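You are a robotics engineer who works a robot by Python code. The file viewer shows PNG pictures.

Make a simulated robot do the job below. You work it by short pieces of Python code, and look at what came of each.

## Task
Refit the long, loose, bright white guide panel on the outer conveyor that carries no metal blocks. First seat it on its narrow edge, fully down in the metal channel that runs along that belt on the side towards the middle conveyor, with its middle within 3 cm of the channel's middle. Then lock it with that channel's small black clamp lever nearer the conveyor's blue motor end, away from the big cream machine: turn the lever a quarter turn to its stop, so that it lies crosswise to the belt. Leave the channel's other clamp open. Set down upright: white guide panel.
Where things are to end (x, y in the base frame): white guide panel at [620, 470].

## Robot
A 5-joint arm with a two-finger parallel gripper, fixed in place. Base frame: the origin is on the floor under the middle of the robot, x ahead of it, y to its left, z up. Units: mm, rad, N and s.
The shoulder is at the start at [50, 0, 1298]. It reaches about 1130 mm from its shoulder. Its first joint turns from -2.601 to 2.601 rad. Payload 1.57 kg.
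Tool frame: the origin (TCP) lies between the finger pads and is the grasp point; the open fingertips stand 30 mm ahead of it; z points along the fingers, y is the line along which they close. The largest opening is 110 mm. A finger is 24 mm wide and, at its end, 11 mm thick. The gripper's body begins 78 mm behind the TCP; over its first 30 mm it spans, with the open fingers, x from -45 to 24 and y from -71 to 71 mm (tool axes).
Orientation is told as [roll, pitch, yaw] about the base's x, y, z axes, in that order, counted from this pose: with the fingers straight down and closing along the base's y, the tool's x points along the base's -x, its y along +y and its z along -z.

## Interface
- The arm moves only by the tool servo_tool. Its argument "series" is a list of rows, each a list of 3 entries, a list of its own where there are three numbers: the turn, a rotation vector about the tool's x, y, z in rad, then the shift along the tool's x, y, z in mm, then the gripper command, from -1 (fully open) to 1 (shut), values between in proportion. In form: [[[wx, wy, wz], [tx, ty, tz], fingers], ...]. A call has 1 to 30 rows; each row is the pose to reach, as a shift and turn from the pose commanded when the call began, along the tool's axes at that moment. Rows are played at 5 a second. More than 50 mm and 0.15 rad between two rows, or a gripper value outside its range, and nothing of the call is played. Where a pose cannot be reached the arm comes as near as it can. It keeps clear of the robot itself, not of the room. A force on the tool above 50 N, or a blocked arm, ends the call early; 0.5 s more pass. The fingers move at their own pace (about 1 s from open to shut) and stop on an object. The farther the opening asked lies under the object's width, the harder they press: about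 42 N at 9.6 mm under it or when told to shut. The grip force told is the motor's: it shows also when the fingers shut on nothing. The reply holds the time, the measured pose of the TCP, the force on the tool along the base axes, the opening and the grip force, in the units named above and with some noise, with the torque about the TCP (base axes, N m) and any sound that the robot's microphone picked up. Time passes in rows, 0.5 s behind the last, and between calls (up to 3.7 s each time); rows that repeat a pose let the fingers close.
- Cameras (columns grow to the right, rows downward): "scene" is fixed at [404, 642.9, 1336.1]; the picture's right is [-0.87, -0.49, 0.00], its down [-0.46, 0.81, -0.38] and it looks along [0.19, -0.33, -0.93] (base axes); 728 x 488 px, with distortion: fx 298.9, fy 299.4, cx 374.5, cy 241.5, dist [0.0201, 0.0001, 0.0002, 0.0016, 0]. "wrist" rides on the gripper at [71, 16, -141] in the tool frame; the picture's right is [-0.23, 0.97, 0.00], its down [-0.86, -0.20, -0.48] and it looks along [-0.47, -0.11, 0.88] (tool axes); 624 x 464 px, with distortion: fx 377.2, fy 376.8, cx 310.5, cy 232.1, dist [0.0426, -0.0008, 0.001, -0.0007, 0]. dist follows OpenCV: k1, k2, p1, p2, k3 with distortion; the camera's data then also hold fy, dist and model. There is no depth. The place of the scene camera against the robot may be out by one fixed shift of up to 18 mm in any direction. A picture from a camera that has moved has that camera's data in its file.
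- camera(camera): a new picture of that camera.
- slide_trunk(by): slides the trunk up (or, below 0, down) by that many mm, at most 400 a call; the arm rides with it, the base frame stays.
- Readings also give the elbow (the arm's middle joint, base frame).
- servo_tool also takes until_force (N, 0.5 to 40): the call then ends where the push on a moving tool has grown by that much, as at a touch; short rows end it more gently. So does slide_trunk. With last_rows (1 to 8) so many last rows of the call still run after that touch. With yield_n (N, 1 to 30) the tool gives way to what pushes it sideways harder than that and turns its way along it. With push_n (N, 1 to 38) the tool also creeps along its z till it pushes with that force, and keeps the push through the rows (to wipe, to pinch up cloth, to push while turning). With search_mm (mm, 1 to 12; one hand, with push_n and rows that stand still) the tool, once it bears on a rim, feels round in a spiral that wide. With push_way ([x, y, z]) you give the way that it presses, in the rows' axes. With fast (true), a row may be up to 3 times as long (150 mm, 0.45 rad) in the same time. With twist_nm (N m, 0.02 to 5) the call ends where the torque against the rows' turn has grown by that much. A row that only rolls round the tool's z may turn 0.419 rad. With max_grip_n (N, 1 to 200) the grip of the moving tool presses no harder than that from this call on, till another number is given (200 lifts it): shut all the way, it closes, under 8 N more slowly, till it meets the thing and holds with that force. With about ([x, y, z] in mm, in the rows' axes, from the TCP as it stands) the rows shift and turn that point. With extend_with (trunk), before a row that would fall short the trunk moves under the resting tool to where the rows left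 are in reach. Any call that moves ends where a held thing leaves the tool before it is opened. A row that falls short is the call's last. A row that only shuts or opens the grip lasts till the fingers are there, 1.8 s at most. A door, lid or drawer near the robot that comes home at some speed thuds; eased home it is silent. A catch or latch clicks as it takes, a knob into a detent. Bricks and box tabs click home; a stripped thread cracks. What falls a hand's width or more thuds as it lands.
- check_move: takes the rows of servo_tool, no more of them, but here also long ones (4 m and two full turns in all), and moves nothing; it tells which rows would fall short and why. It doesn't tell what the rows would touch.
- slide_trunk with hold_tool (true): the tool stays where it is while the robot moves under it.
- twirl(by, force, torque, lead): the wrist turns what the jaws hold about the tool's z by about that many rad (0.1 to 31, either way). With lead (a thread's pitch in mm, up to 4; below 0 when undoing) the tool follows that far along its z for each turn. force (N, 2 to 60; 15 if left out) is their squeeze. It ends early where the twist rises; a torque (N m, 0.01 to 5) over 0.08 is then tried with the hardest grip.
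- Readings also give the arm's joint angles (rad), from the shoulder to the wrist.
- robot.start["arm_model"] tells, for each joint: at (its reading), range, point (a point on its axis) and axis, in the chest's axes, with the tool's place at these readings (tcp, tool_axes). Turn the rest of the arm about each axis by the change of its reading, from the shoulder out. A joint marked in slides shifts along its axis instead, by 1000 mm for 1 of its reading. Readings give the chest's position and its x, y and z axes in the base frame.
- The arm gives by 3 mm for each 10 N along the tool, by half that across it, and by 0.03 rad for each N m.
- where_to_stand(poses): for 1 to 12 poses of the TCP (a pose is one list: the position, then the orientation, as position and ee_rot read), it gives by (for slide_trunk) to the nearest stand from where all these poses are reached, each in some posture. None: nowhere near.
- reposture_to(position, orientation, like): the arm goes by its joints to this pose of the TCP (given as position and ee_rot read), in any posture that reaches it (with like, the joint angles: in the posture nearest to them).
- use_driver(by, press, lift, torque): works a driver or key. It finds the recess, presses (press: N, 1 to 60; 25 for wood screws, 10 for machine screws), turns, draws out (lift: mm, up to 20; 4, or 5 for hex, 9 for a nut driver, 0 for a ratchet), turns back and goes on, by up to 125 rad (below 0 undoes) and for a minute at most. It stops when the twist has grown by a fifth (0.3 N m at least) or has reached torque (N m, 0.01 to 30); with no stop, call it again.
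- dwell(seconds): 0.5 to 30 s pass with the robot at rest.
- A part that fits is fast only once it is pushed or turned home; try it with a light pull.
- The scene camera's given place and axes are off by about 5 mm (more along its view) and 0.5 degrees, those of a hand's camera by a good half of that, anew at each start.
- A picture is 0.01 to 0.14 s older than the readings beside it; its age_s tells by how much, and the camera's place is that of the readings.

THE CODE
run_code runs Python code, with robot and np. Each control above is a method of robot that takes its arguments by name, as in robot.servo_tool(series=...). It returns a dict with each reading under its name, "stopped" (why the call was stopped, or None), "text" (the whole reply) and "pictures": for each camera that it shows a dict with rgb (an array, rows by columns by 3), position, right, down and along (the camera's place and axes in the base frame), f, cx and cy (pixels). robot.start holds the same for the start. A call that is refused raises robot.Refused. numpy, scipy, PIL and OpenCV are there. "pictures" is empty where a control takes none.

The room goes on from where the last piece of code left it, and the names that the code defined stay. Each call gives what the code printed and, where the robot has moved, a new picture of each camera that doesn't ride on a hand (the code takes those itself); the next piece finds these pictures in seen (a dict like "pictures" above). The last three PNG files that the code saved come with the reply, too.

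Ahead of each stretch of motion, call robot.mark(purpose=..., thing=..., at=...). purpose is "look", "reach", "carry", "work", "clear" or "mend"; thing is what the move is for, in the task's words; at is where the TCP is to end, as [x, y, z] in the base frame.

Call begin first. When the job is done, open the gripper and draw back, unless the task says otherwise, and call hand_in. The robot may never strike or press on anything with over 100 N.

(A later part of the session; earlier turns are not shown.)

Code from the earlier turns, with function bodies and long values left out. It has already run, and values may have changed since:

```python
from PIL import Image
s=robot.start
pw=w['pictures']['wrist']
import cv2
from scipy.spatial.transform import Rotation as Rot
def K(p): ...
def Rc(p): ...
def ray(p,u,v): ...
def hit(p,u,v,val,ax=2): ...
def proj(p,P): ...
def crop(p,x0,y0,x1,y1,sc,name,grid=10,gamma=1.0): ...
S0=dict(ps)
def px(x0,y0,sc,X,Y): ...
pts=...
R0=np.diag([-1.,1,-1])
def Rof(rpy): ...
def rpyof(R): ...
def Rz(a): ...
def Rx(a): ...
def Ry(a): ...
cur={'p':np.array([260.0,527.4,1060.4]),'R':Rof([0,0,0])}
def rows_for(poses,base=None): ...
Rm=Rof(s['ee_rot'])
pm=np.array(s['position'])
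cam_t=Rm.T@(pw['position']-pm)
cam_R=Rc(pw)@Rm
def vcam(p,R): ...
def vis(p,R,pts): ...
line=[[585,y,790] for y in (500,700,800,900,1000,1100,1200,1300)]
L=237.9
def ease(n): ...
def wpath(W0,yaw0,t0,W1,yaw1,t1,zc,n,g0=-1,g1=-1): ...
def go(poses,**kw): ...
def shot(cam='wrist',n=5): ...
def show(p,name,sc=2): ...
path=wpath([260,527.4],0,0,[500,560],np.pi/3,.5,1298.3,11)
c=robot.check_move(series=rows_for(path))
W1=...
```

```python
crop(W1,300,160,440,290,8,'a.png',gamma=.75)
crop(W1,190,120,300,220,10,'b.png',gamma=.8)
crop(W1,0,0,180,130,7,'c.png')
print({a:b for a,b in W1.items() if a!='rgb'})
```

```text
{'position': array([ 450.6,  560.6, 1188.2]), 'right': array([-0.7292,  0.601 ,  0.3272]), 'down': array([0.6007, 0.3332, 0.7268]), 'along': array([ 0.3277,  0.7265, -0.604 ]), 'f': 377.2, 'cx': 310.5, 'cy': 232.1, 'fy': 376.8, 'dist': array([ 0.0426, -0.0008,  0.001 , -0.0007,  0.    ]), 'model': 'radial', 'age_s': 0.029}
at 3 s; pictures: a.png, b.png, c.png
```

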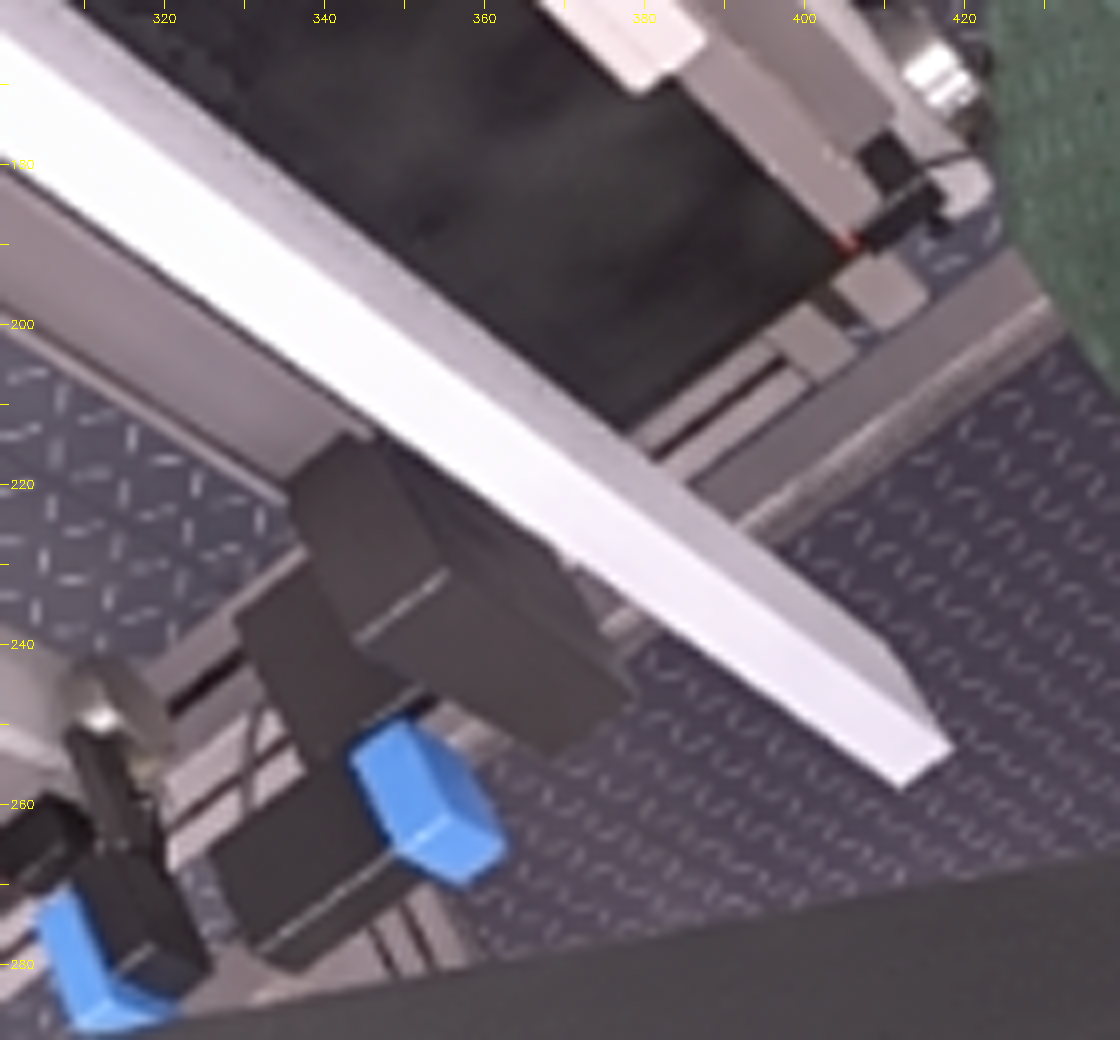

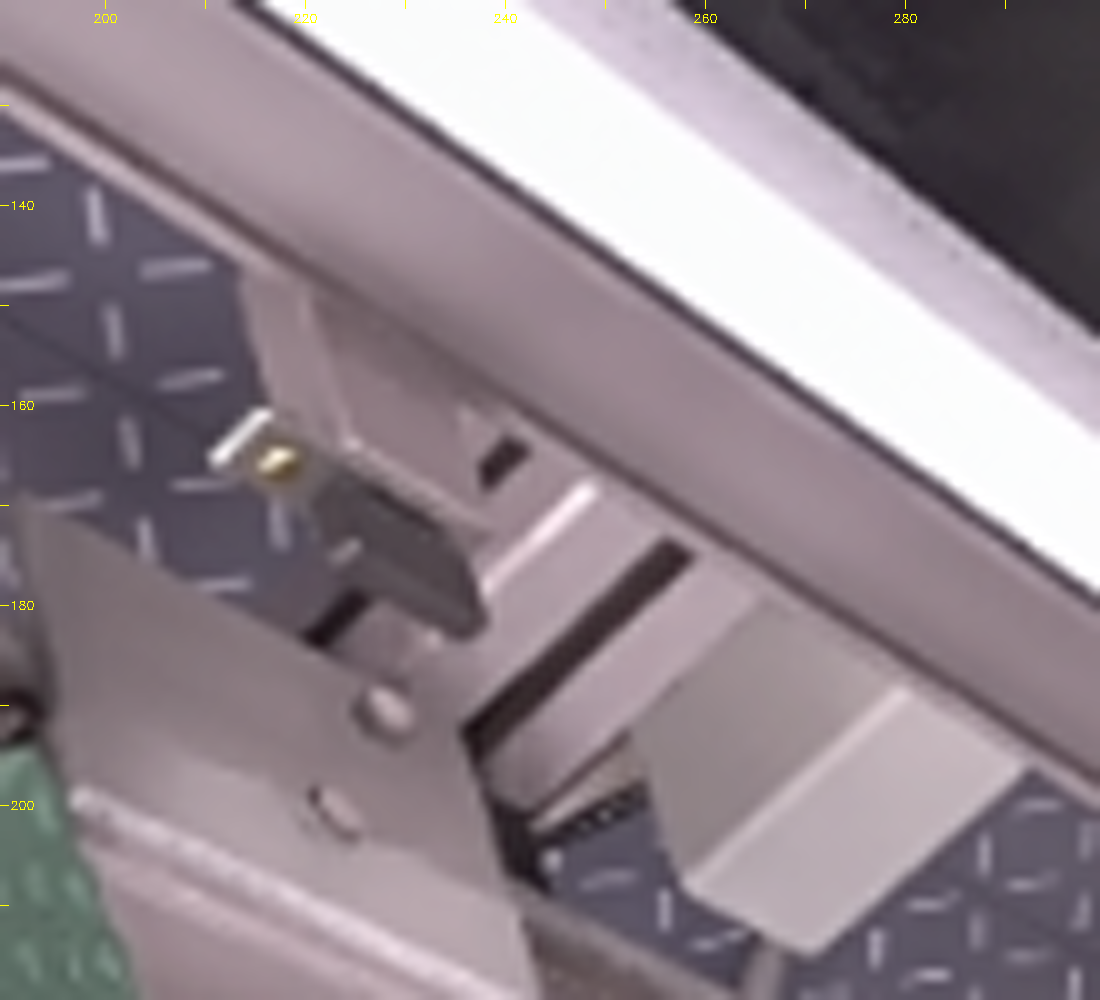

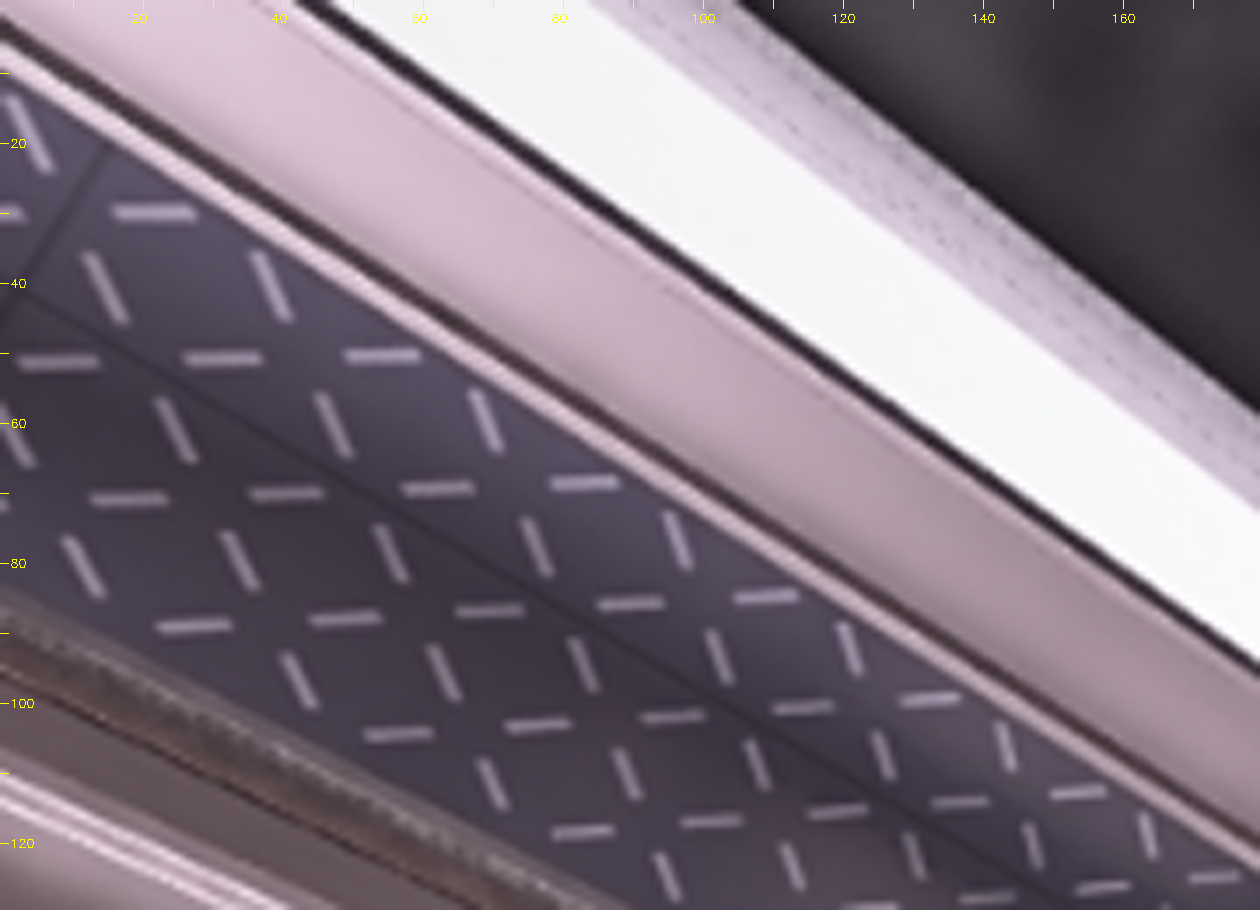

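```python
def tri(*obs):
    A=np.zeros((3,3)); b=np.zeros(3)
    for p,(u,v) in obs:
        d=ray(p,u,v); M=np.eye(3)-np.outer(d,d); A+=M; b+=M@p['position']
    X=np.linalg.solve(A,b)
    return X.round(1),[np.round(proj(p,X)[0]-uv,1).tolist() for p,uv in obs]
print('pivot',tri((S0,pts['pivot b']),(W1,px(190,120,10,278,464))))
print('bolt',tri((S0,px(130,330,6,935,800)),(W1,px(0,0,2,662,112)),(pw,px(400,60,5,962,808))))
print('bolt wrist only',tri((W1,px(0,0,2,662,112)),(pw,px(400,60,5,962,808))))
p1={'end top far':px(300,160,8,901,789),'end top near':px(300,160,8,954,747),'end bot near':px(300,160,8,885,642),
'top far':px(0,0,7,330,3),'top near':px(0,0,7,592,3),'bot near':px(0,0,7,740,3),'ch far out':px(0,0,7,3,68),'ch far in':px(0,0,7,3,44),'ch far bot':px(0,0,7,3,17),'ch near in':px(0,0,7,258,3),'ch near out':px(0,0,7,298,3),
'blk top nl':px(300,160,8,447,570),'blk top fl':px(300,160,8,357,641),'blk top nr':px(300,160,8,636,692),'blk bot nl':px(300,160,8,372,435)}
for k,(u,v) in p1.items():
    d=ray(W1,u,v)
    print(k,'dx/dz %.4f dy/dz %.4f'%(d[0]/-d[2],d[1]/-d[2]),[hit(W1,u,v,z).round(0).tolist() for z in (760,780,800,820)])
```

```text
pivot (array([653. , 822.2, 780.1]), [[0.1, 0.1], [-0.1, 0.1]])
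bolt (array([455.4, 816. , 803.7]), [[1.3, -5.4], [1.8, 3.2], [2.4, -2.9]])
bolt wrist only (array([454.6, 808.9, 809.3]), [[0.6, 0.6], [-1.1, -0.1]])
end top far dx/dz 0.3714 dy/dz 1.9542 [[610.0, 1397.0, 760.0], [602.0, 1358.0, 780.0], [595.0, 1319.0, 800.0], [587.0, 1280.0, 820.0]]
end top near dx/dz 0.3231 dy/dz 1.9484 [[589.0, 1395.0, 760.0], [583.0, 1356.0, 780.0], [576.0, 1317.0, 800.0], [570.0, 1278.0, 820.0]]
end bot near dx/dz 0.2936 dy/dz 1.7721 [[576.0, 1319.0, 760.0], [570.0, 1284.0, 780.0], [565.0, 1249.0, 800.0], [559.0, 1213.0, 820.0]]
top far dx/dz 0.3671 dy/dz 0.0964 [[608.0, 602.0, 760.0], [600.0, 600.0, 780.0], [593.0, 598.0, 800.0], [586.0, 596.0, 820.0]]
top near dx/dz 0.3191 dy/dz 0.1434 [[587.0, 622.0, 760.0], [581.0, 619.0, 780.0], [574.0, 616.0, 800.0], [568.0, 613.0, 820.0]]
bot near dx/dz 0.2908 dy/dz 0.1713 [[575.0, 634.0, 760.0], [569.0, 631.0, 780.0], [563.0, 627.0, 800.0], [558.0, 624.0, 820.0]]
ch far out dx/dz 0.4404 dy/dz 0.0478 [[639.0, 581.0, 760.0], [630.0, 580.0, 780.0], [622.0, 579.0, 800.0], [613.0, 578.0, 820.0]]
ch far in dx/dz 0.4341 dy/dz 0.0455 [[636.0, 580.0, 760.0], [628.0, 579.0, 780.0], [619.0, 578.0, 800.0], [610.0, 577.0, 820.0]]
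ch far bot dx/dz 0.4271 dy/dz 0.0430 [[633.0, 579.0, 760.0], [625.0, 578.0, 780.0], [616.0, 577.0, 800.0], [608.0, 576.0, 820.0]]
ch near in dx/dz 0.3799 dy/dz 0.0840 [[613.0, 597.0, 760.0], [606.0, 595.0, 780.0], [598.0, 593.0, 800.0], [590.0, 592.0, 820.0]]
ch near out dx/dz 0.3728 dy/dz 0.0908 [[610.0, 600.0, 760.0], [603.0, 598.0, 780.0], [595.0, 596.0, 800.0], [588.0, 594.0, 820.0]]
blk top nl dx/dz 0.4207 dy/dz 1.4035 [[631.0, 1162.0, 760.0], [622.0, 1134.0, 780.0], [614.0, 1105.0, 800.0], [605.0, 1077.0, 820.0]]
blk top fl dx/dz 0.4902 dy/dz 1.4040 [[661.0, 1162.0, 760.0], [651.0, 1134.0, 780.0], [641.0, 1106.0, 800.0], [631.0, 1078.0, 820.0]]
blk top nr dx/dz 0.4200 dy/dz 1.6370 [[630.0, 1262.0, 760.0], [622.0, 1229.0, 780.0], [614.0, 1196.0, 800.0], [605.0, 1163.0, 820.0]]
blk bot nl dx/dz 0.3781 dy/dz 1.2607 [[613.0, 1100.0, 760.0], [605.0, 1075.0, 780.0], [597.0, 1050.0, 800.0], [590.0, 1025.0, 820.0]]
at 3 s; pictures: none, as the robot has not moved
```

```python
def gcmd(w): return 1-2*w/110.
path=wpath([500,560],np.pi/3,.5,[585,700],np.pi/2,0,1298.3,8,-1,gcmd(60))
c=robot.check_move(series=rows_for(path)); print(c['text'])
if 'every row' in c['text']:
    robot.mark(purpose='reach',thing='white guide panel',at=[585,700,810])
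    r=go(path)
    W2=shot(); show(W2,'w2.png'); print({a:b for a,b in W2.items() if a!='rgb'})
```

```text
every row is in reach
time: 4.9
position: [584.9, 698.9, 1060.1]
ee_rot: [0.001, 0.0, 1.571]
force: [0.8, 0.7, -0.8]
torque: [0.01, 0.02, 0.01]
grip_width: 60.4
finger_force: 0.0
joint angles: [-0.916, 0.0, 0.0, 0.36, 0.0, -1.569, -0.653]
elbow: [521.9, 616.7, 1298.3]
joints allow a turn about the tool's z of: [3.665, -2.269]
trunk travel left (down, up): [-793.0, 177.0]
chest position: [-0.6, 1.1, 1297.5]
chest axes: [[1.0, 0.0, 0.0001], [0.0, 1.0, 0.0], [-0.0001, 0.0, 1.0]]
{'position': array([ 568.7,  627.4, 1201.5]), 'right': array([-9.739e-01,  2.268e-01,  6.000e-04]), 'down': array([0.1993, 0.8544, 0.4799]), 'along': array([ 0.1083,  0.4674, -0.8773]), 'f': 377.2, 'cx': 310.5, 'cy': 232.1, 'fy': 376.8, 'dist': array([ 0.0426, -0.0008,  0.001 , -0.0007,  0.    ]), 'model': 'radial', 'age_s': 0.015}
at 5 s; pictures: scene, w2.png
```

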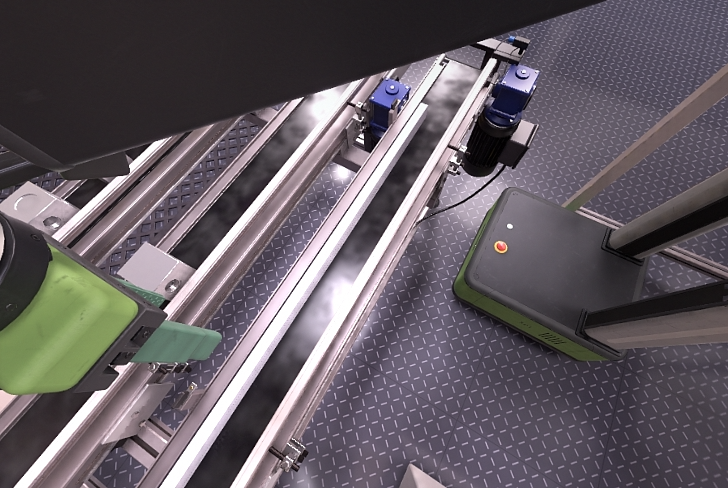

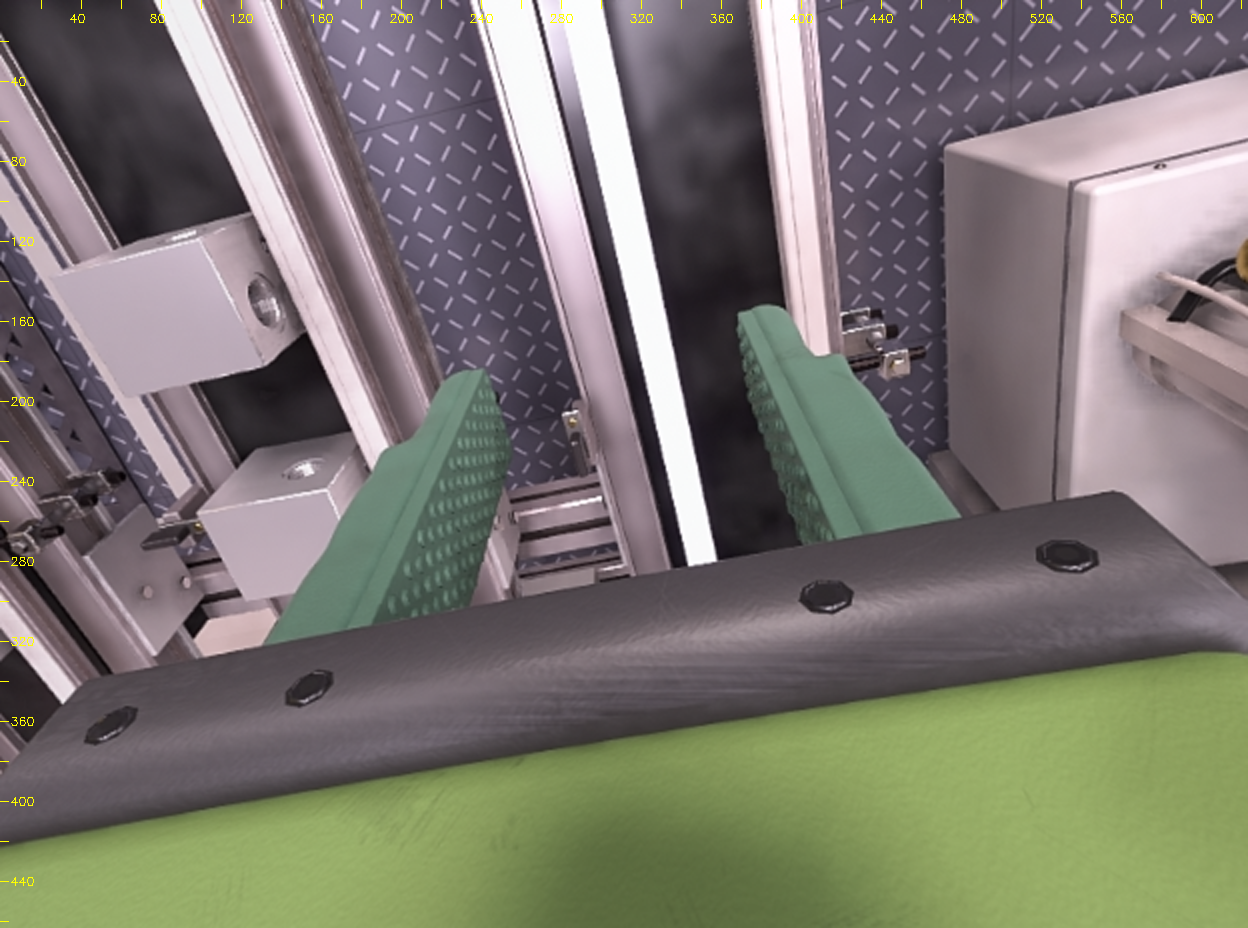

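```python
from scipy.ndimage import map_coordinates
def ortho(p,z,x0,x1,y0,y1,res=0.25):
    xs=np.arange(x0,x1,res); ys=np.arange(y1,y0,-res); X,Y=np.meshgrid(xs,ys)
    P=np.c_[X.ravel(),Y.ravel(),np.full(X.size,z)]
    c=(P-p['position'])@Rc(p).T; x=c[:,0]/c[:,2]; y=c[:,1]/c[:,2]; k1,k2,p1_,p2_,k3=p['dist']; r2=x*x+y*y; f=1+k1*r2+k2*r2*r2
    u=(x*f+2*p1_*x*y+p2_*(r2+2*x*x))*p['f']+p['cx']; v=(y*f+p1_*(r2+2*y*y)+2*p2_*x*y)*p['fy']+p['cy']
    im=cv2.remap(p['rgb'],u.reshape(X.shape).astype(np.float32),v.reshape(X.shape).astype(np.float32),cv2.INTER_CUBIC)
    return im,xs,ys
def orthopic(p,z,x0,x1,y0,y1,res=.25,gamma=1,step=20):
    im,xs,ys=ortho(p,z,x0,x1,y0,y1,res); im=(255*(im/255.)**gamma).astype(np.uint8).copy()
    for x in range(int(np.ceil(x0/10))*10,int(x1),10):
        X=int((x-x0)/res); cv2.line(im,(X,0),(X,8),(0,255,0),1)
        if x%step==0: cv2.putText(im,str(x),(X-12,22),0,.4,(0,200,0),1)
    for y in range(int(np.ceil(y0/10))*10,int(y1),10):
        Y=int((y1-y)/res); cv2.line(im,(0,Y),(8,Y),(0,255,0),1)
        if y%step==0: cv2.putText(im,str(y),(10,Y+4),0,.4,(0,200,0),1)
    return im
def edges(p,z,x0,x1,y0,y1,th=6):
    im,xs,ys=ortho(p,z,x0,x1,y0,y1,.1); g=im.astype(float).mean((0,2)); d=np.gradient(g,xs)
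    from scipy.ndimage import gaussian_filter1d
    d=gaussian_filter1d(d,2); a=abs(d)
    return [(round(float(xs[i]),1),int(d[i])) for i in range(1,len(a)-1) if a[i]>th and a[i]>=a[i-1] and a[i]>a[i+1]]
Image.fromarray(np.hstack([orthopic(W,770,550,680,620,880) for W in (S0,W1,W2)])).save('a.png')
print('pivot',tri((W2,px(0,0,2,573,421)),(W1,px(190,120,10,278,464))))
print('bolt',tri((W1,px(0,0,2,662,112)),(pw,px(400,60,5,962,808)),(W2,px(0,0,2,897,364))))
for nm,W in (('W1',W1),('W2',W2)):
    for y in (630,740,860):
        for z in (765,800): print(nm,y,z,edges(W,z,555,645,y,y+15))
crop(W2,260,180,340,260,10,'b.png',gamma=.8)
crop(W2,50,230,130,300,10,'c.png',gamma=.8)
```

```text
pivot (array([637.2, 801.3, 811.7]), [[0.4, 0.4], [-0.5, -0.1]])
bolt (array([455. , 809.4, 808.4]), [[0.3, 0.9], [-1.1, -0.2], [0.3, 0.0]])
W1 630 765 [(572.4, -6), (574.0, 99), (577.7, 15), (582.0, -6), (583.2, 13), (585.9, 27), (606.1, -137), (608.6, 115), (610.5, -20), (612.3, 10), (628.1, -6), (631.6, -62), (634.3, 97), (637.3, -74), (639.2, 11)]
W1 630 800 [(562.2, -12), (563.8, 115), (567.2, 16), (571.2, -7), (572.3, 14), (574.7, 29), (593.3, -146), (595.6, 119), (597.2, -20), (599.0, 9), (613.4, -7), (616.7, -66), (619.1, 100), (621.8, -78), (623.7, 11), (629.6, -15), (635.7, 10), (641.2, -6), (643.6, -7)]
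W1 740 765 [(572.1, -8), (574.2, 93), (576.4, -8), (578.1, 12), (582.0, 9), (586.1, 33), (606.4, -119), (608.7, 71), (611.1, -13), (631.9, -35), (634.5, 59), (637.6, -53), (639.8, 9)]
W1 740 800 [(562.0, -9), (564.0, 98), (565.9, -6), (568.0, 7), (571.1, 10), (574.9, 31), (593.5, -127), (595.7, 71), (597.9, -14), (616.9, -35), (619.4, 53), (622.1, -56), (624.2, 12), (629.9, -7)]
W1 860 765 [(572.0, -7), (574.5, 80), (576.7, -6), (586.3, 29), (606.7, -101), (609.1, 44), (611.5, -7), (632.2, -22), (634.8, 35), (637.9, 10)]
W1 860 800 [(561.9, -6), (564.2, 82), (566.5, -8), (568.5, 7), (575.2, 32), (593.8, -106), (596.1, 46), (617.2, -28), (619.5, 39), (622.4, -14)]
W2 630 765 [(568.7, -9), (571.7, -13), (573.5, 132), (594.1, -56), (602.5, 8), (604.2, -103), (606.6, 134), (608.8, -10), (610.2, 7), (631.3, -89), (632.7, 90), (635.8, -100), (642.1, 7)]
W2 630 800 [(568.7, -10), (571.4, -13), (573.1, 141), (592.1, -61), (599.8, 8), (601.4, -107), (603.6, 146), (605.6, -11), (606.9, 8), (626.3, -95), (627.6, 97), (630.4, -109), (636.2, 6), (641.9, -7)]
W2 740 765 [(571.5, -6), (573.8, 122), (594.5, -127), (596.7, 6), (604.2, -8), (607.0, 99), (609.1, -25), (610.7, 14), (631.4, -52), (633.1, 75), (636.3, -67), (642.4, 10)]
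W2 740 800 [(573.5, 131), (592.5, -130), (594.6, 6), (601.2, -8), (604.0, 103), (605.9, -28), (607.4, 12), (626.4, -47), (628.0, 67), (631.0, -69), (636.3, 6), (642.2, -6)]
W2 860 765 [(574.2, 124), (594.9, -122), (597.5, 6), (607.4, 57), (609.6, -19), (631.6, -17), (633.5, 33), (635.1, -7), (636.8, 27), (639.6, -40)]
W2 860 800 [(573.9, 114), (593.0, -122), (595.3, 6), (604.2, 58), (606.5, -17), (626.7, -22), (628.3, 35), (629.8, -9), (631.5, 36), (633.9, -50), (635.9, 47)]
at 5 s; pictures: a.png, b.png, c.png
```

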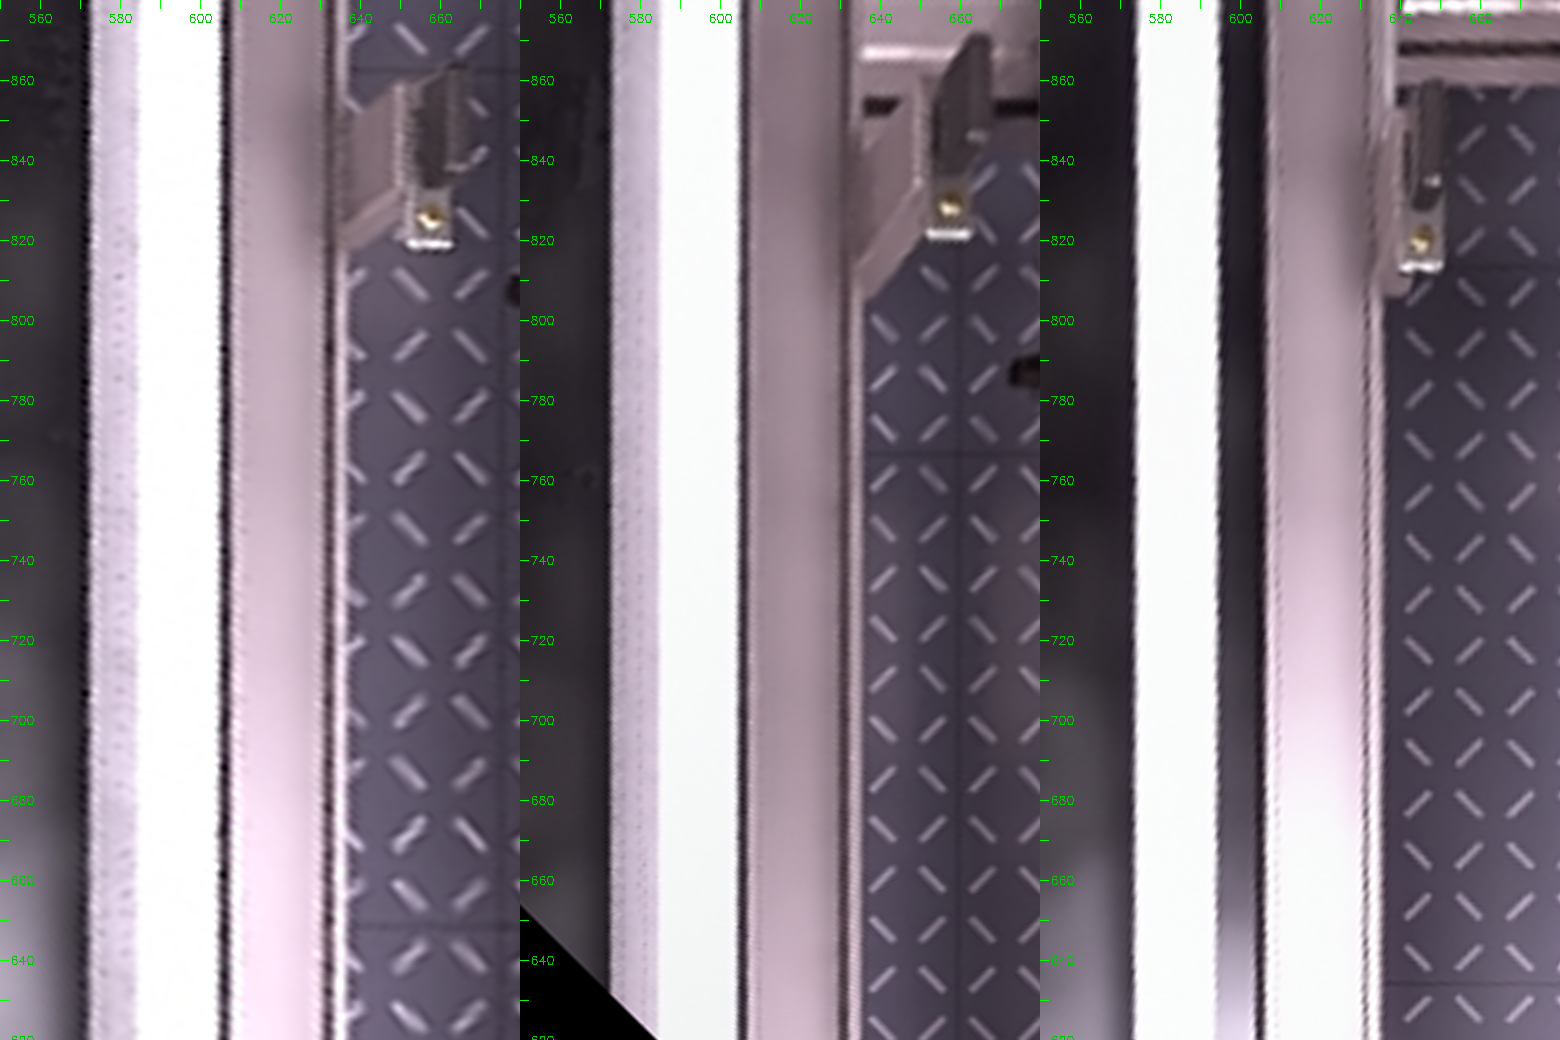

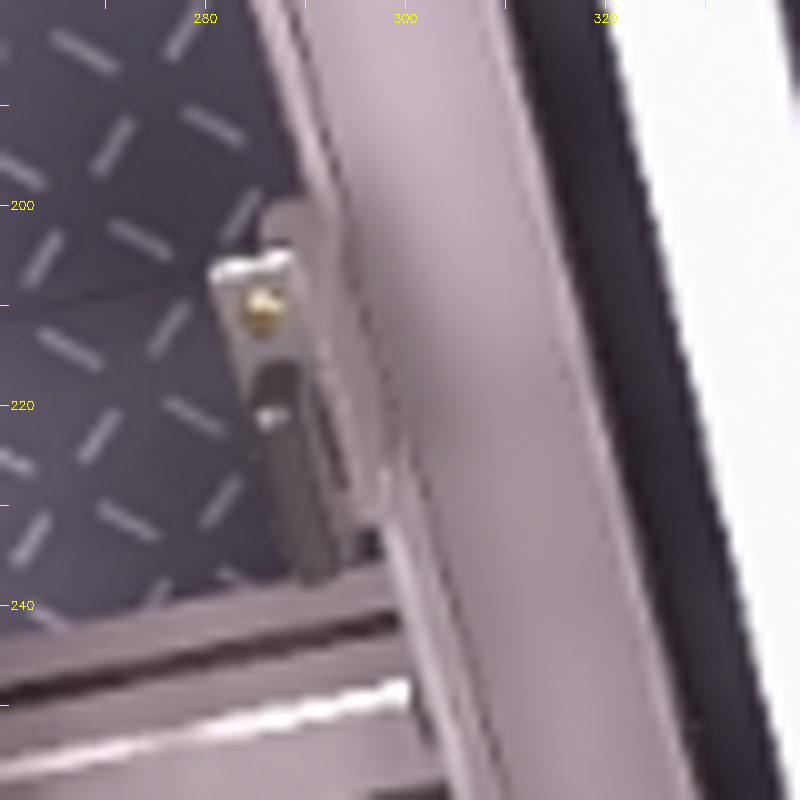

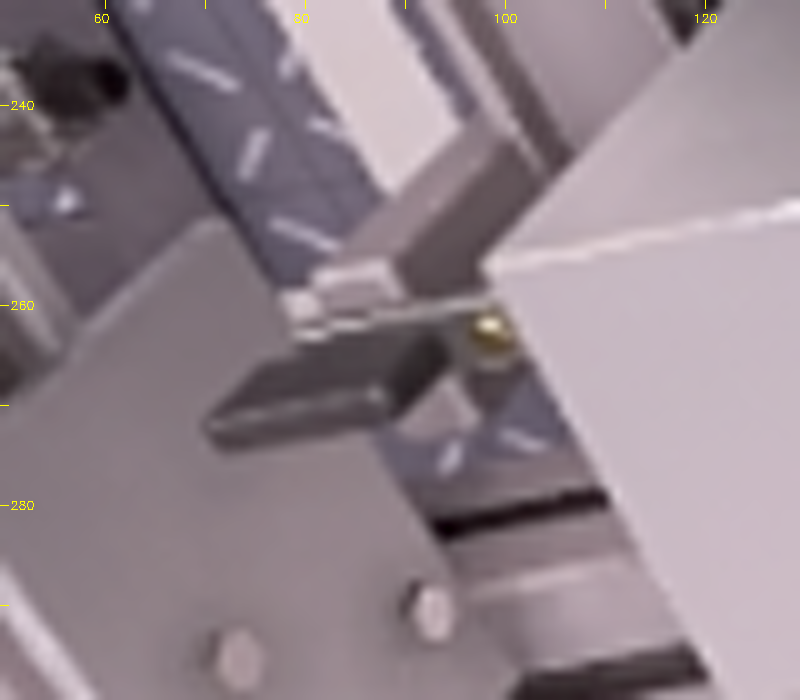

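```python
Image.fromarray(np.hstack([orthopic(S0,770,520,700,-200,220,.4,1.3),orthopic(S0,806,520,700,-200,220,.4,1.3),orthopic(W1,770,520,700,980,1400,.4,.8)])).save('a.png')
for y in (-60,20,120,200,300,400,500,600,700,880):
    print(y,[e for e in edges(S0,770,560,645,y,y+40,12)])
for y in (620,700,900,1000,1150,1250):
    print(y,[e for e in edges(W1,770,560,645,y,y+40,12)])
crop(S0,420,40,470,85,20,'b.png',grid=5,gamma=1.5)
Image.fromarray(np.hstack([orthopic(W,0,100,1100,300,1300,2,.6,100) for W in (S0,pw,W2)])).save('c.png')
```

```text
-60 [(602.1, -54), (605.9, 70), (629.4, -36), (632.6, 40), (635.8, -27)]
20 [(602.4, -33), (606.2, 72), (629.3, -46), (632.6, 48), (636.3, -21), (640.4, -12)]
120 [(571.5, 31), (583.8, 48), (603.7, -75), (606.9, 73), (629.2, -31), (632.4, 19), (635.5, -23)]
200 [(571.5, 35), (583.8, 45), (603.8, -78), (607.0, 70), (610.1, -12), (629.6, -38), (632.7, 62), (636.1, -89)]
300 [(571.7, 57), (583.8, 30), (604.1, -85), (607.1, 80), (629.9, -51), (632.9, 68), (636.1, -53)]
400 [(571.9, 69), (583.7, 19), (604.3, -95), (607.2, 89), (630.2, -59), (633.1, 75), (636.1, -66)]
500 [(569.1, -13), (572.0, 73), (583.7, 14), (604.5, -102), (607.2, 98), (630.4, -67), (633.1, 82), (636.1, -51)]
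600 [(569.4, -13), (572.3, 72), (583.7, 15), (604.7, -106), (607.3, 105), (630.6, -81), (633.3, 96), (636.3, -67)]
700 [(569.7, -12), (572.3, 87), (584.1, 19), (604.9, -113), (607.5, 98), (610.1, -12), (630.9, -64), (633.6, 84), (636.4, -63)]
880 [(570.3, -12), (572.6, 98), (575.0, -15), (584.5, 27), (605.2, -123), (607.7, 72), (610.2, -14), (631.3, -43), (633.8, 62), (636.5, -16)]
620 [(572.6, 79), (576.2, 17), (581.7, 16), (584.3, 30), (604.3, -137), (606.8, 115), (608.7, -20), (629.5, -63), (632.1, 96), (635.1, -75), (637.1, 15)]
700 [(572.7, 97), (584.5, 32), (604.4, -125), (606.9, 78), (609.0, -15), (629.7, -43), (632.3, 64), (635.3, -51)]
900 [(573.1, 71), (584.9, 32), (604.9, -97), (607.4, 43), (630.0, -22), (632.7, 33)]
1000 [(573.2, 60), (585.1, 32), (605.1, -90), (607.8, 35), (630.1, -20), (633.0, 32), (636.0, -30)]
1150 [(573.5, 31), (585.5, 30), (605.6, -59)]
1250 [(573.7, 45), (585.8, 25), (605.7, -65)]
at 5 s; pictures: a.png, b.png, c.png
```

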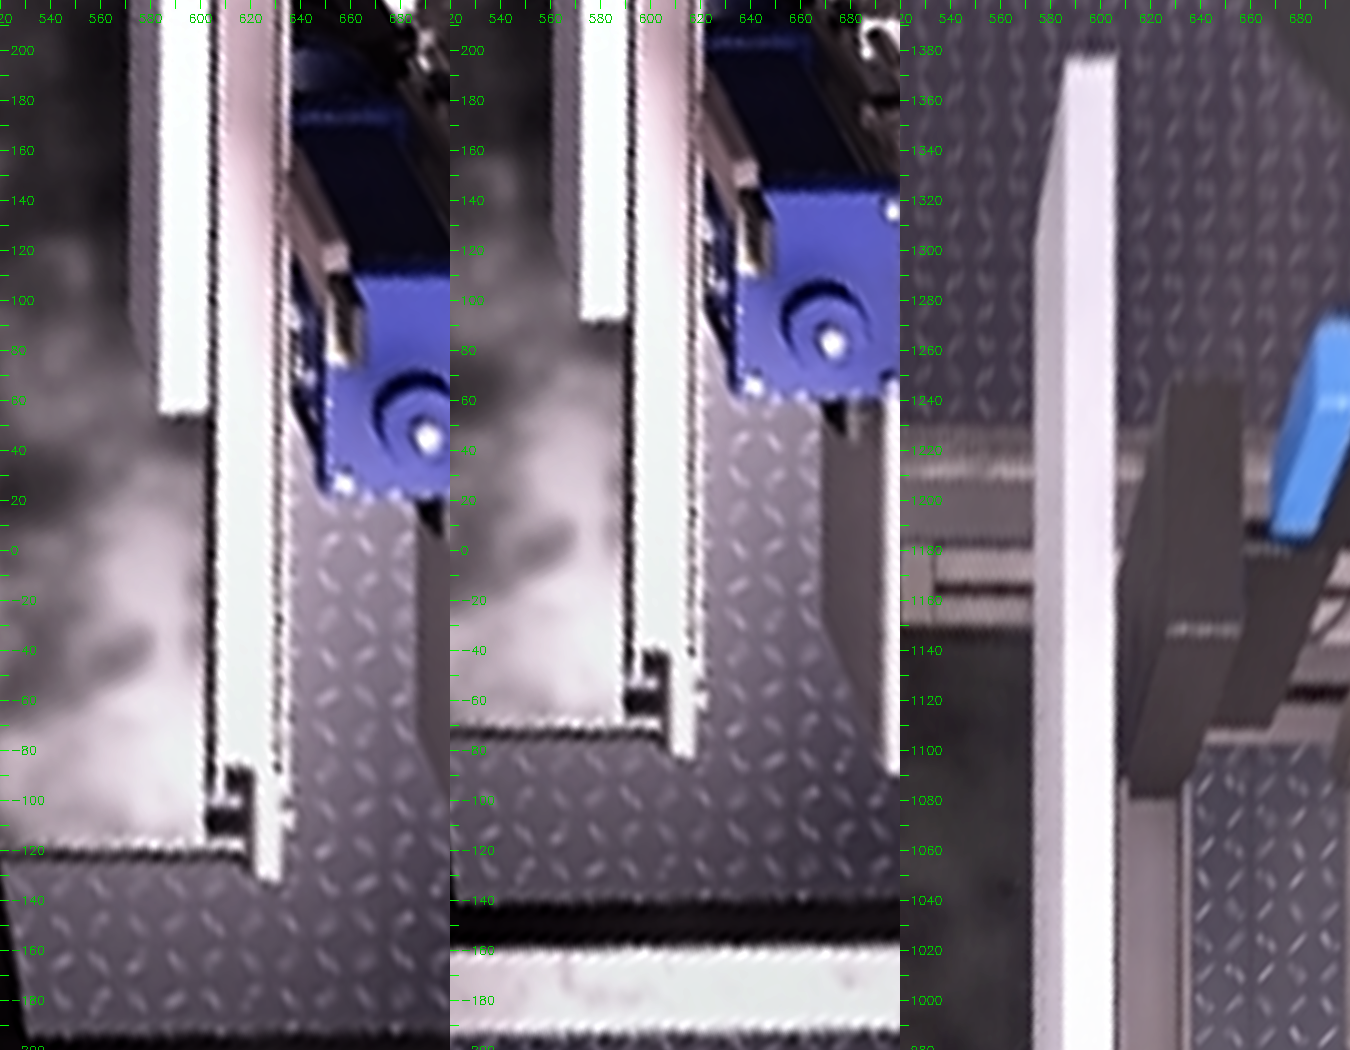

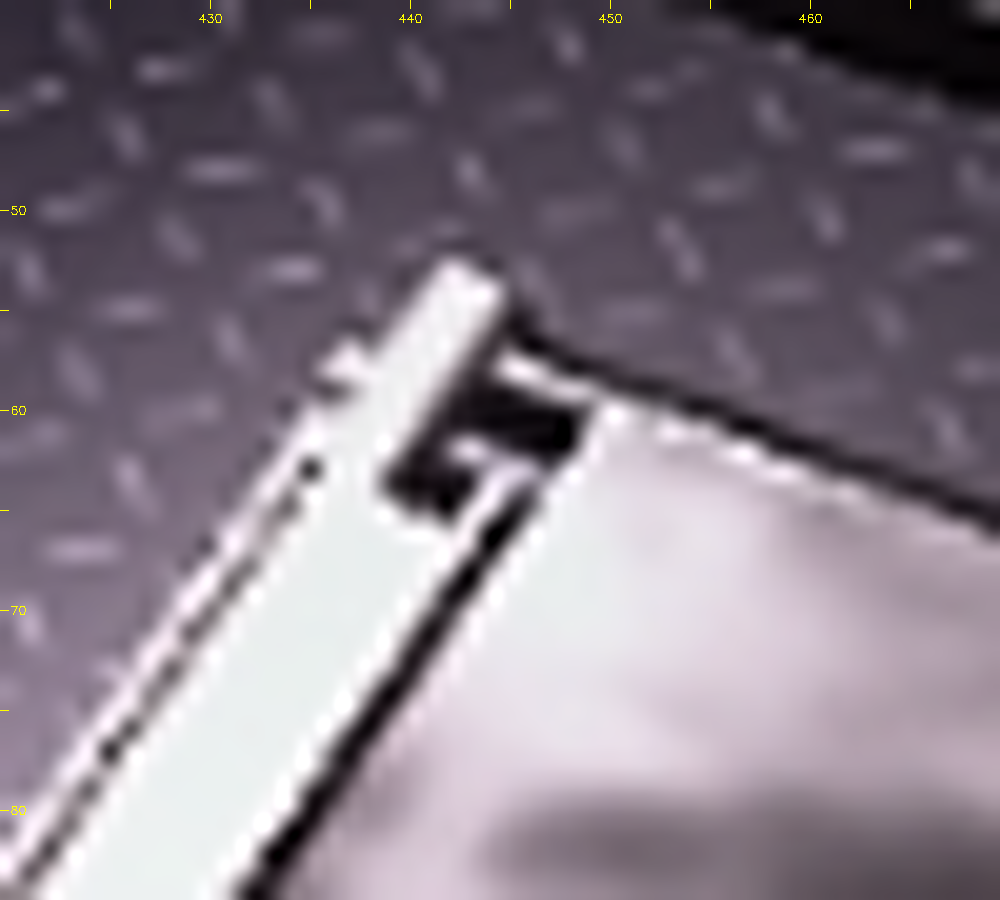

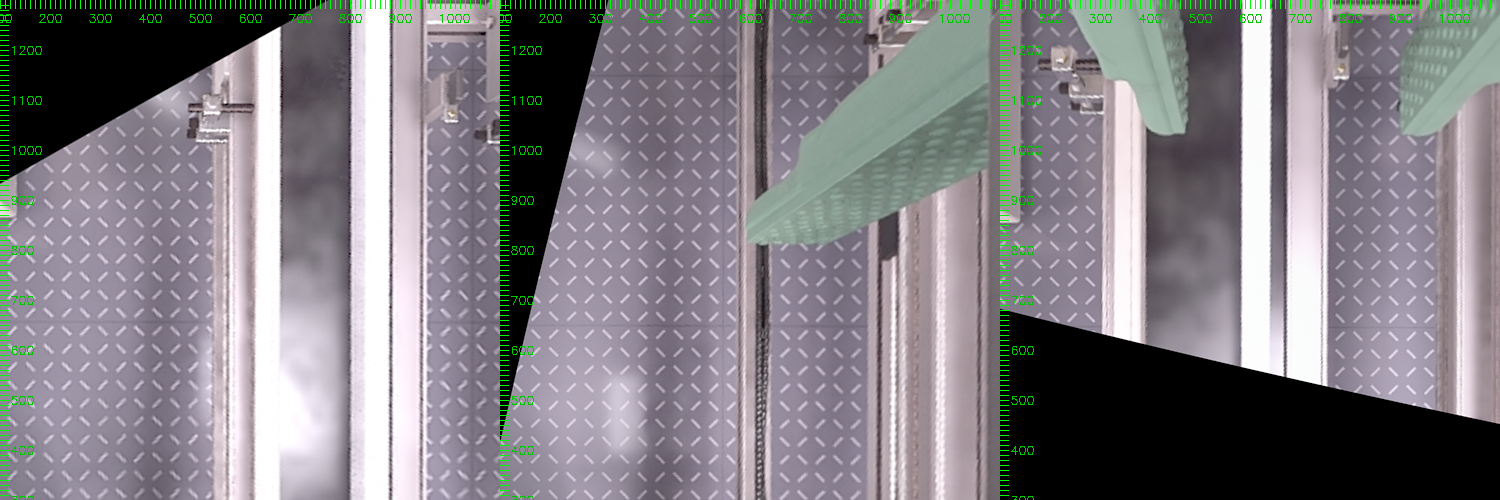

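```python
def trunk(by,**kw):
    z0=last['chest position'][2] if 'last' in globals() else None
    r=robot.slide_trunk(by=by,**kw); print(r['text'])
    if r['stopped'] is None: cur['p']=cur['p']+[0,0,by]
    else: cur['p']=np.array([cur['p'][0],cur['p'][1],r['position'][2]])
    return r
robot.mark(purpose='reach',thing='white guide panel',at=[585,700,811])
r=trunk(-249)
W3=shot(); show(W3,'w3.png'); print({a:b for a,b in W3.items() if a!='rgb'})
S3=shot('scene')
for y in (630,660,690,720):
    for z in (767,804): print(y,z,edges(W3,z,555,645,y,y+6,10))
```

```text
time: 8.2
position: [585.1, 698.9, 812.0]
ee_rot: [-0.001, 0.0, 1.571]
force: [0.6, 1.2, 1.0]
torque: [-0.01, -0.05, -0.01]
grip_width: 60.4
finger_force: 0.1
joint angles: [-0.918, 0.0, 0.0, 0.36, 0.0, -1.569, -0.653]
elbow: [523.2, 616.9, 1052.0]
trunk travel left (down, up): [-544.0, 426.0]
chest position: [-0.1, 0.7, 1049.6]
chest axes: [[1.0, 0.0, 0.0001], [0.0, 1.0, -0.0001], [-0.0001, 0.0001, 1.0]]
{'position': array([568.1, 626.6, 953.3]), 'right': array([-9.738e-01,  2.275e-01,  2.000e-04]), 'down': array([0.1997, 0.8539, 0.4807]), 'along': array([ 0.1092,  0.4681, -0.8769]), 'f': 377.2, 'cx': 310.5, 'cy': 232.1, 'fy': 376.8, 'dist': array([ 0.0426, -0.0008,  0.001 , -0.0007,  0.    ]), 'model': 'radial', 'age_s': 0.016}
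630 767 [(570.2, -15), (571.4, -19), (573.9, 242), (574.8, -12), (575.5, 48), (598.6, -109), (604.7, -175), (605.6, 29), (607.2, -10), (608.3, 250), (610.8, -92), (611.5, 86), (630.5, -23), (632.4, -135), (634.8, 208), (635.7, -14), (636.6, 10), (637.5, -143), (638.9, -24), (642.6, 20)]
630 804 [(569.8, -18), (570.7, -21), (572.8, 263), (574.1, 54), (592.6, -135), (597.4, -176), (598.2, 27), (599.4, -10), (600.3, 284), (602.3, -93), (602.9, 83), (618.1, -27), (619.6, -151), (621.6, 230), (622.3, -11), (623.0, 10), (623.8, -159), (624.9, -21), (627.8, 17), (630.4, -22), (633.4, 17), (636.0, -22), (639.0, 14), (641.5, -19), (642.8, -21), (643.4, 15), (644.5, 11)]
660 767 [(574.0, 212), (574.9, -10), (575.7, 65), (598.8, -239), (604.8, -29), (605.6, 23), (608.4, 209), (609.4, -10), (610.9, -74), (611.6, 59), (630.4, -16), (632.5, -102), (634.9, 174), (635.8, -20), (637.7, -105), (639.1, -13), (642.9, 14)]
660 804 [(572.9, 224), (574.2, 81), (592.7, -274), (597.5, -23), (598.2, 26), (600.4, 219), (602.4, -67), (603.1, 48), (618.0, -17), (619.7, -108), (621.7, 184), (622.4, -16), (623.9, -91), (625.0, -35), (627.9, 37), (629.4, -28), (634.6, 21), (636.0, -36), (639.0, 30), (640.3, -19), (642.8, -15), (643.5, 13)]
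690 767 [(574.1, 186), (575.0, -16), (575.8, 98), (598.9, -238), (604.8, -11), (605.7, 27), (608.5, 131), (611.2, -62), (621.1, 14), (622.7, 20), (632.8, -25), (633.9, -17), (635.1, 85), (637.9, -77)]
690 804 [(556.4, -80), (573.0, 102), (574.5, 158), (592.8, -255), (598.2, 35), (600.4, 72), (602.8, -27), (610.4, -10), (611.8, 10), (613.0, 45), (614.3, 14), (614.9, -12), (615.5, 13), (616.8, 18), (617.6, -10), (618.4, 13), (619.2, -11), (620.0, 18), (620.8, -12), (638.6, -12), (639.4, -18), (641.8, -32), (642.9, -20), (643.7, 13)]
720 767 [(574.2, 113), (575.1, -18), (576.1, 88), (599.0, -186), (605.6, 34), (608.5, 65), (611.6, -15), (626.3, -10), (627.2, 13), (629.1, 16), (630.9, 22), (631.8, -17), (632.9, 24), (633.9, -17), (634.9, 23), (636.1, -19), (637.1, 18), (638.3, -15), (642.1, 21), (643.4, -13)]
720 804 [(573.1, 210), (574.5, 48), (592.9, -201), (598.2, 38), (600.6, 96), (602.7, -16), (619.9, -34), (621.9, 85), (624.3, -39), (627.4, 10), (631.9, 20), (633.2, -10), (634.4, 18), (635.6, -19), (637.4, 15), (638.6, -16), (640.2, 13), (641.6, -10), (643.3, 22)]
at 8 s; pictures: scene, w3.png
```

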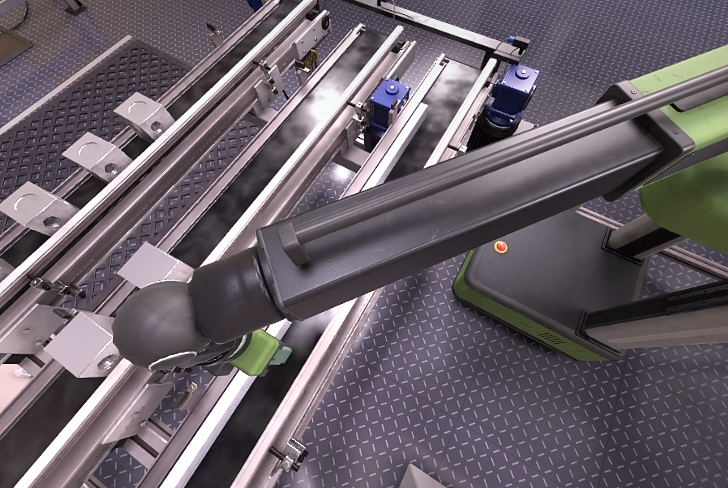

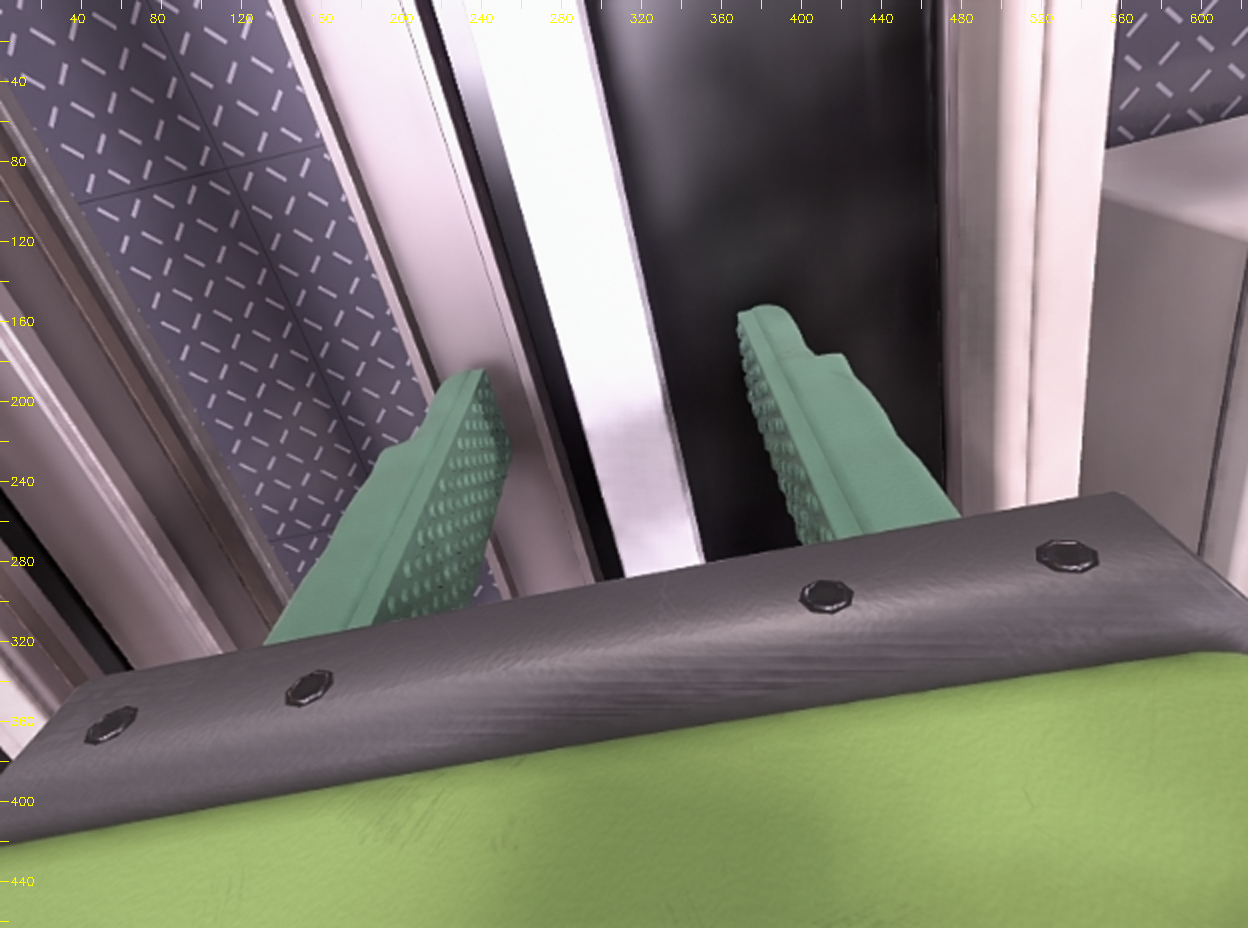

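```python
print(hit(W3,242.5,184,782),hit(W3,368.5,156,782))
robot.mark(purpose='reach',thing='white guide panel',at=[583,699,812])
p=cur['p']+[-1.8,-1,0]; R=cur['R']
r=go([(p,R,gcmd(40)),(p,R,1),(p,R,1)])
W4=shot(); show(W4,'w4.png')
for y in (630,715): print(y,edges(W4,804,555,645,y,y+6,40))
if 13<r['grip_width']<22 and r['finger_force']>25:
    robot.mark(purpose='carry',thing='white guide panel',at=[621,465,810])
    r=trunk(22)
    W5=shot(); show(W5,'w5.png'); S5=shot('scene')
    for y in (630,715): print(y,edges(W5,826,555,645,y,y+6,40))
    for y in (130,200,800,880):
        print(y,edges(S0,770,560,645,y,y+40,12)); print(y,edges(S5,770,560,645,y,y+40,12))
```

```text
[615.3725719  684.72741122 782.        ] [553.93486684 684.8041649  782.        ]
time: 9.3
position: [582.5, 697.1, 811.3]
ee_rot: [-0.001, 0.0, 1.571]
force: [-1.3, -0.1, -0.1]
mean force: [-1.13, -0.27, -0.28]
torque: [0.03, 0.0, 0.02]
grip_width: 17.6
finger_force: 42.2
joint angles: [-0.918, 0.0, 0.0, 0.358, 0.0, -1.569, -0.653]
elbow: [522.2, 618.4, 1049.3]
joints allow a turn about the tool's z of: [3.665, -2.269]
trunk travel left (down, up): [-544.0, 426.0]
chest position: [-0.2, 0.6, 1049.6]
chest axes: [[1.0, 0.0, 0.0002], [0.0, 1.0, 0.0], [-0.0002, 0.0, 1.0]]
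630 [(572.6, 251), (574.4, 62), (592.9, -141), (597.2, -170), (600.2, 283), (602.2, -97), (602.8, 81), (619.4, -148), (621.5, 226), (623.7, -177)]
715 [(578.8, 80), (593.2, -153), (595.4, 46)]
time: 10.2
position: [583.0, 698.5, 834.5]
ee_rot: [0.001, 0.001, 1.571]
force: [0.1, -0.5, -6.9]
torque: [-0.05, 0.0, 0.02]
grip_width: 17.6
finger_force: 41.8
joint angles: [-0.918, 0.0, 0.0, 0.358, 0.0, -1.569, -0.653]
elbow: [522.4, 617.7, 1073.8]
trunk travel left (down, up): [-566.0, 404.0]
chest position: [-0.4, 0.2, 1072.0]
chest axes: [[1.0, 0.0, -0.0003], [0.0, 1.0, -0.0005], [0.0003, 0.0005, 1.0]]
630 [(572.3, 289), (592.8, -253), (595.5, 248), (597.3, -81), (597.9, 74), (612.9, -187), (614.4, 252), (616.4, -175)]
715 [(578.3, 82), (592.8, -157), (593.8, 79)]
130 [(571.5, 31), (583.7, 47), (603.6, -73), (606.9, 70), (629.2, -28), (632.4, 23), (635.7, -32)]
130 [(580.0, 35), (593.4, 37), (629.2, -30), (632.4, 26), (635.7, -33)]
200 [(571.5, 35), (583.8, 45), (603.8, -78), (607.0, 70), (610.1, -12), (629.6, -38), (632.7, 62), (636.1, -89)]
200 [(580.0, 50), (593.5, 32), (614.4, -21), (629.6, -39), (632.7, 64), (636.1, -90)]
800 [(570.0, -12), (572.5, 92), (584.3, 20), (605.0, -120), (607.6, 81), (631.1, -36), (633.6, 39), (636.4, -18)]
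800 [(578.1, -14), (580.7, 112), (583.2, -13), (593.7, 16), (615.1, -54), (631.1, -37), (633.6, 40), (636.3, -18)]
880 [(570.3, -12), (572.6, 98), (575.0, -15), (584.5, 27), (605.2, -123), (607.7, 72), (610.2, -14), (631.3, -43), (633.8, 62), (636.5, -16)]
880 [(578.4, -14), (580.8, 112), (583.2, -17), (594.0, 24), (615.2, -72), (631.3, -43), (633.8, 61)]
at 10 s; pictures: scene, w4.png, w5.png
```

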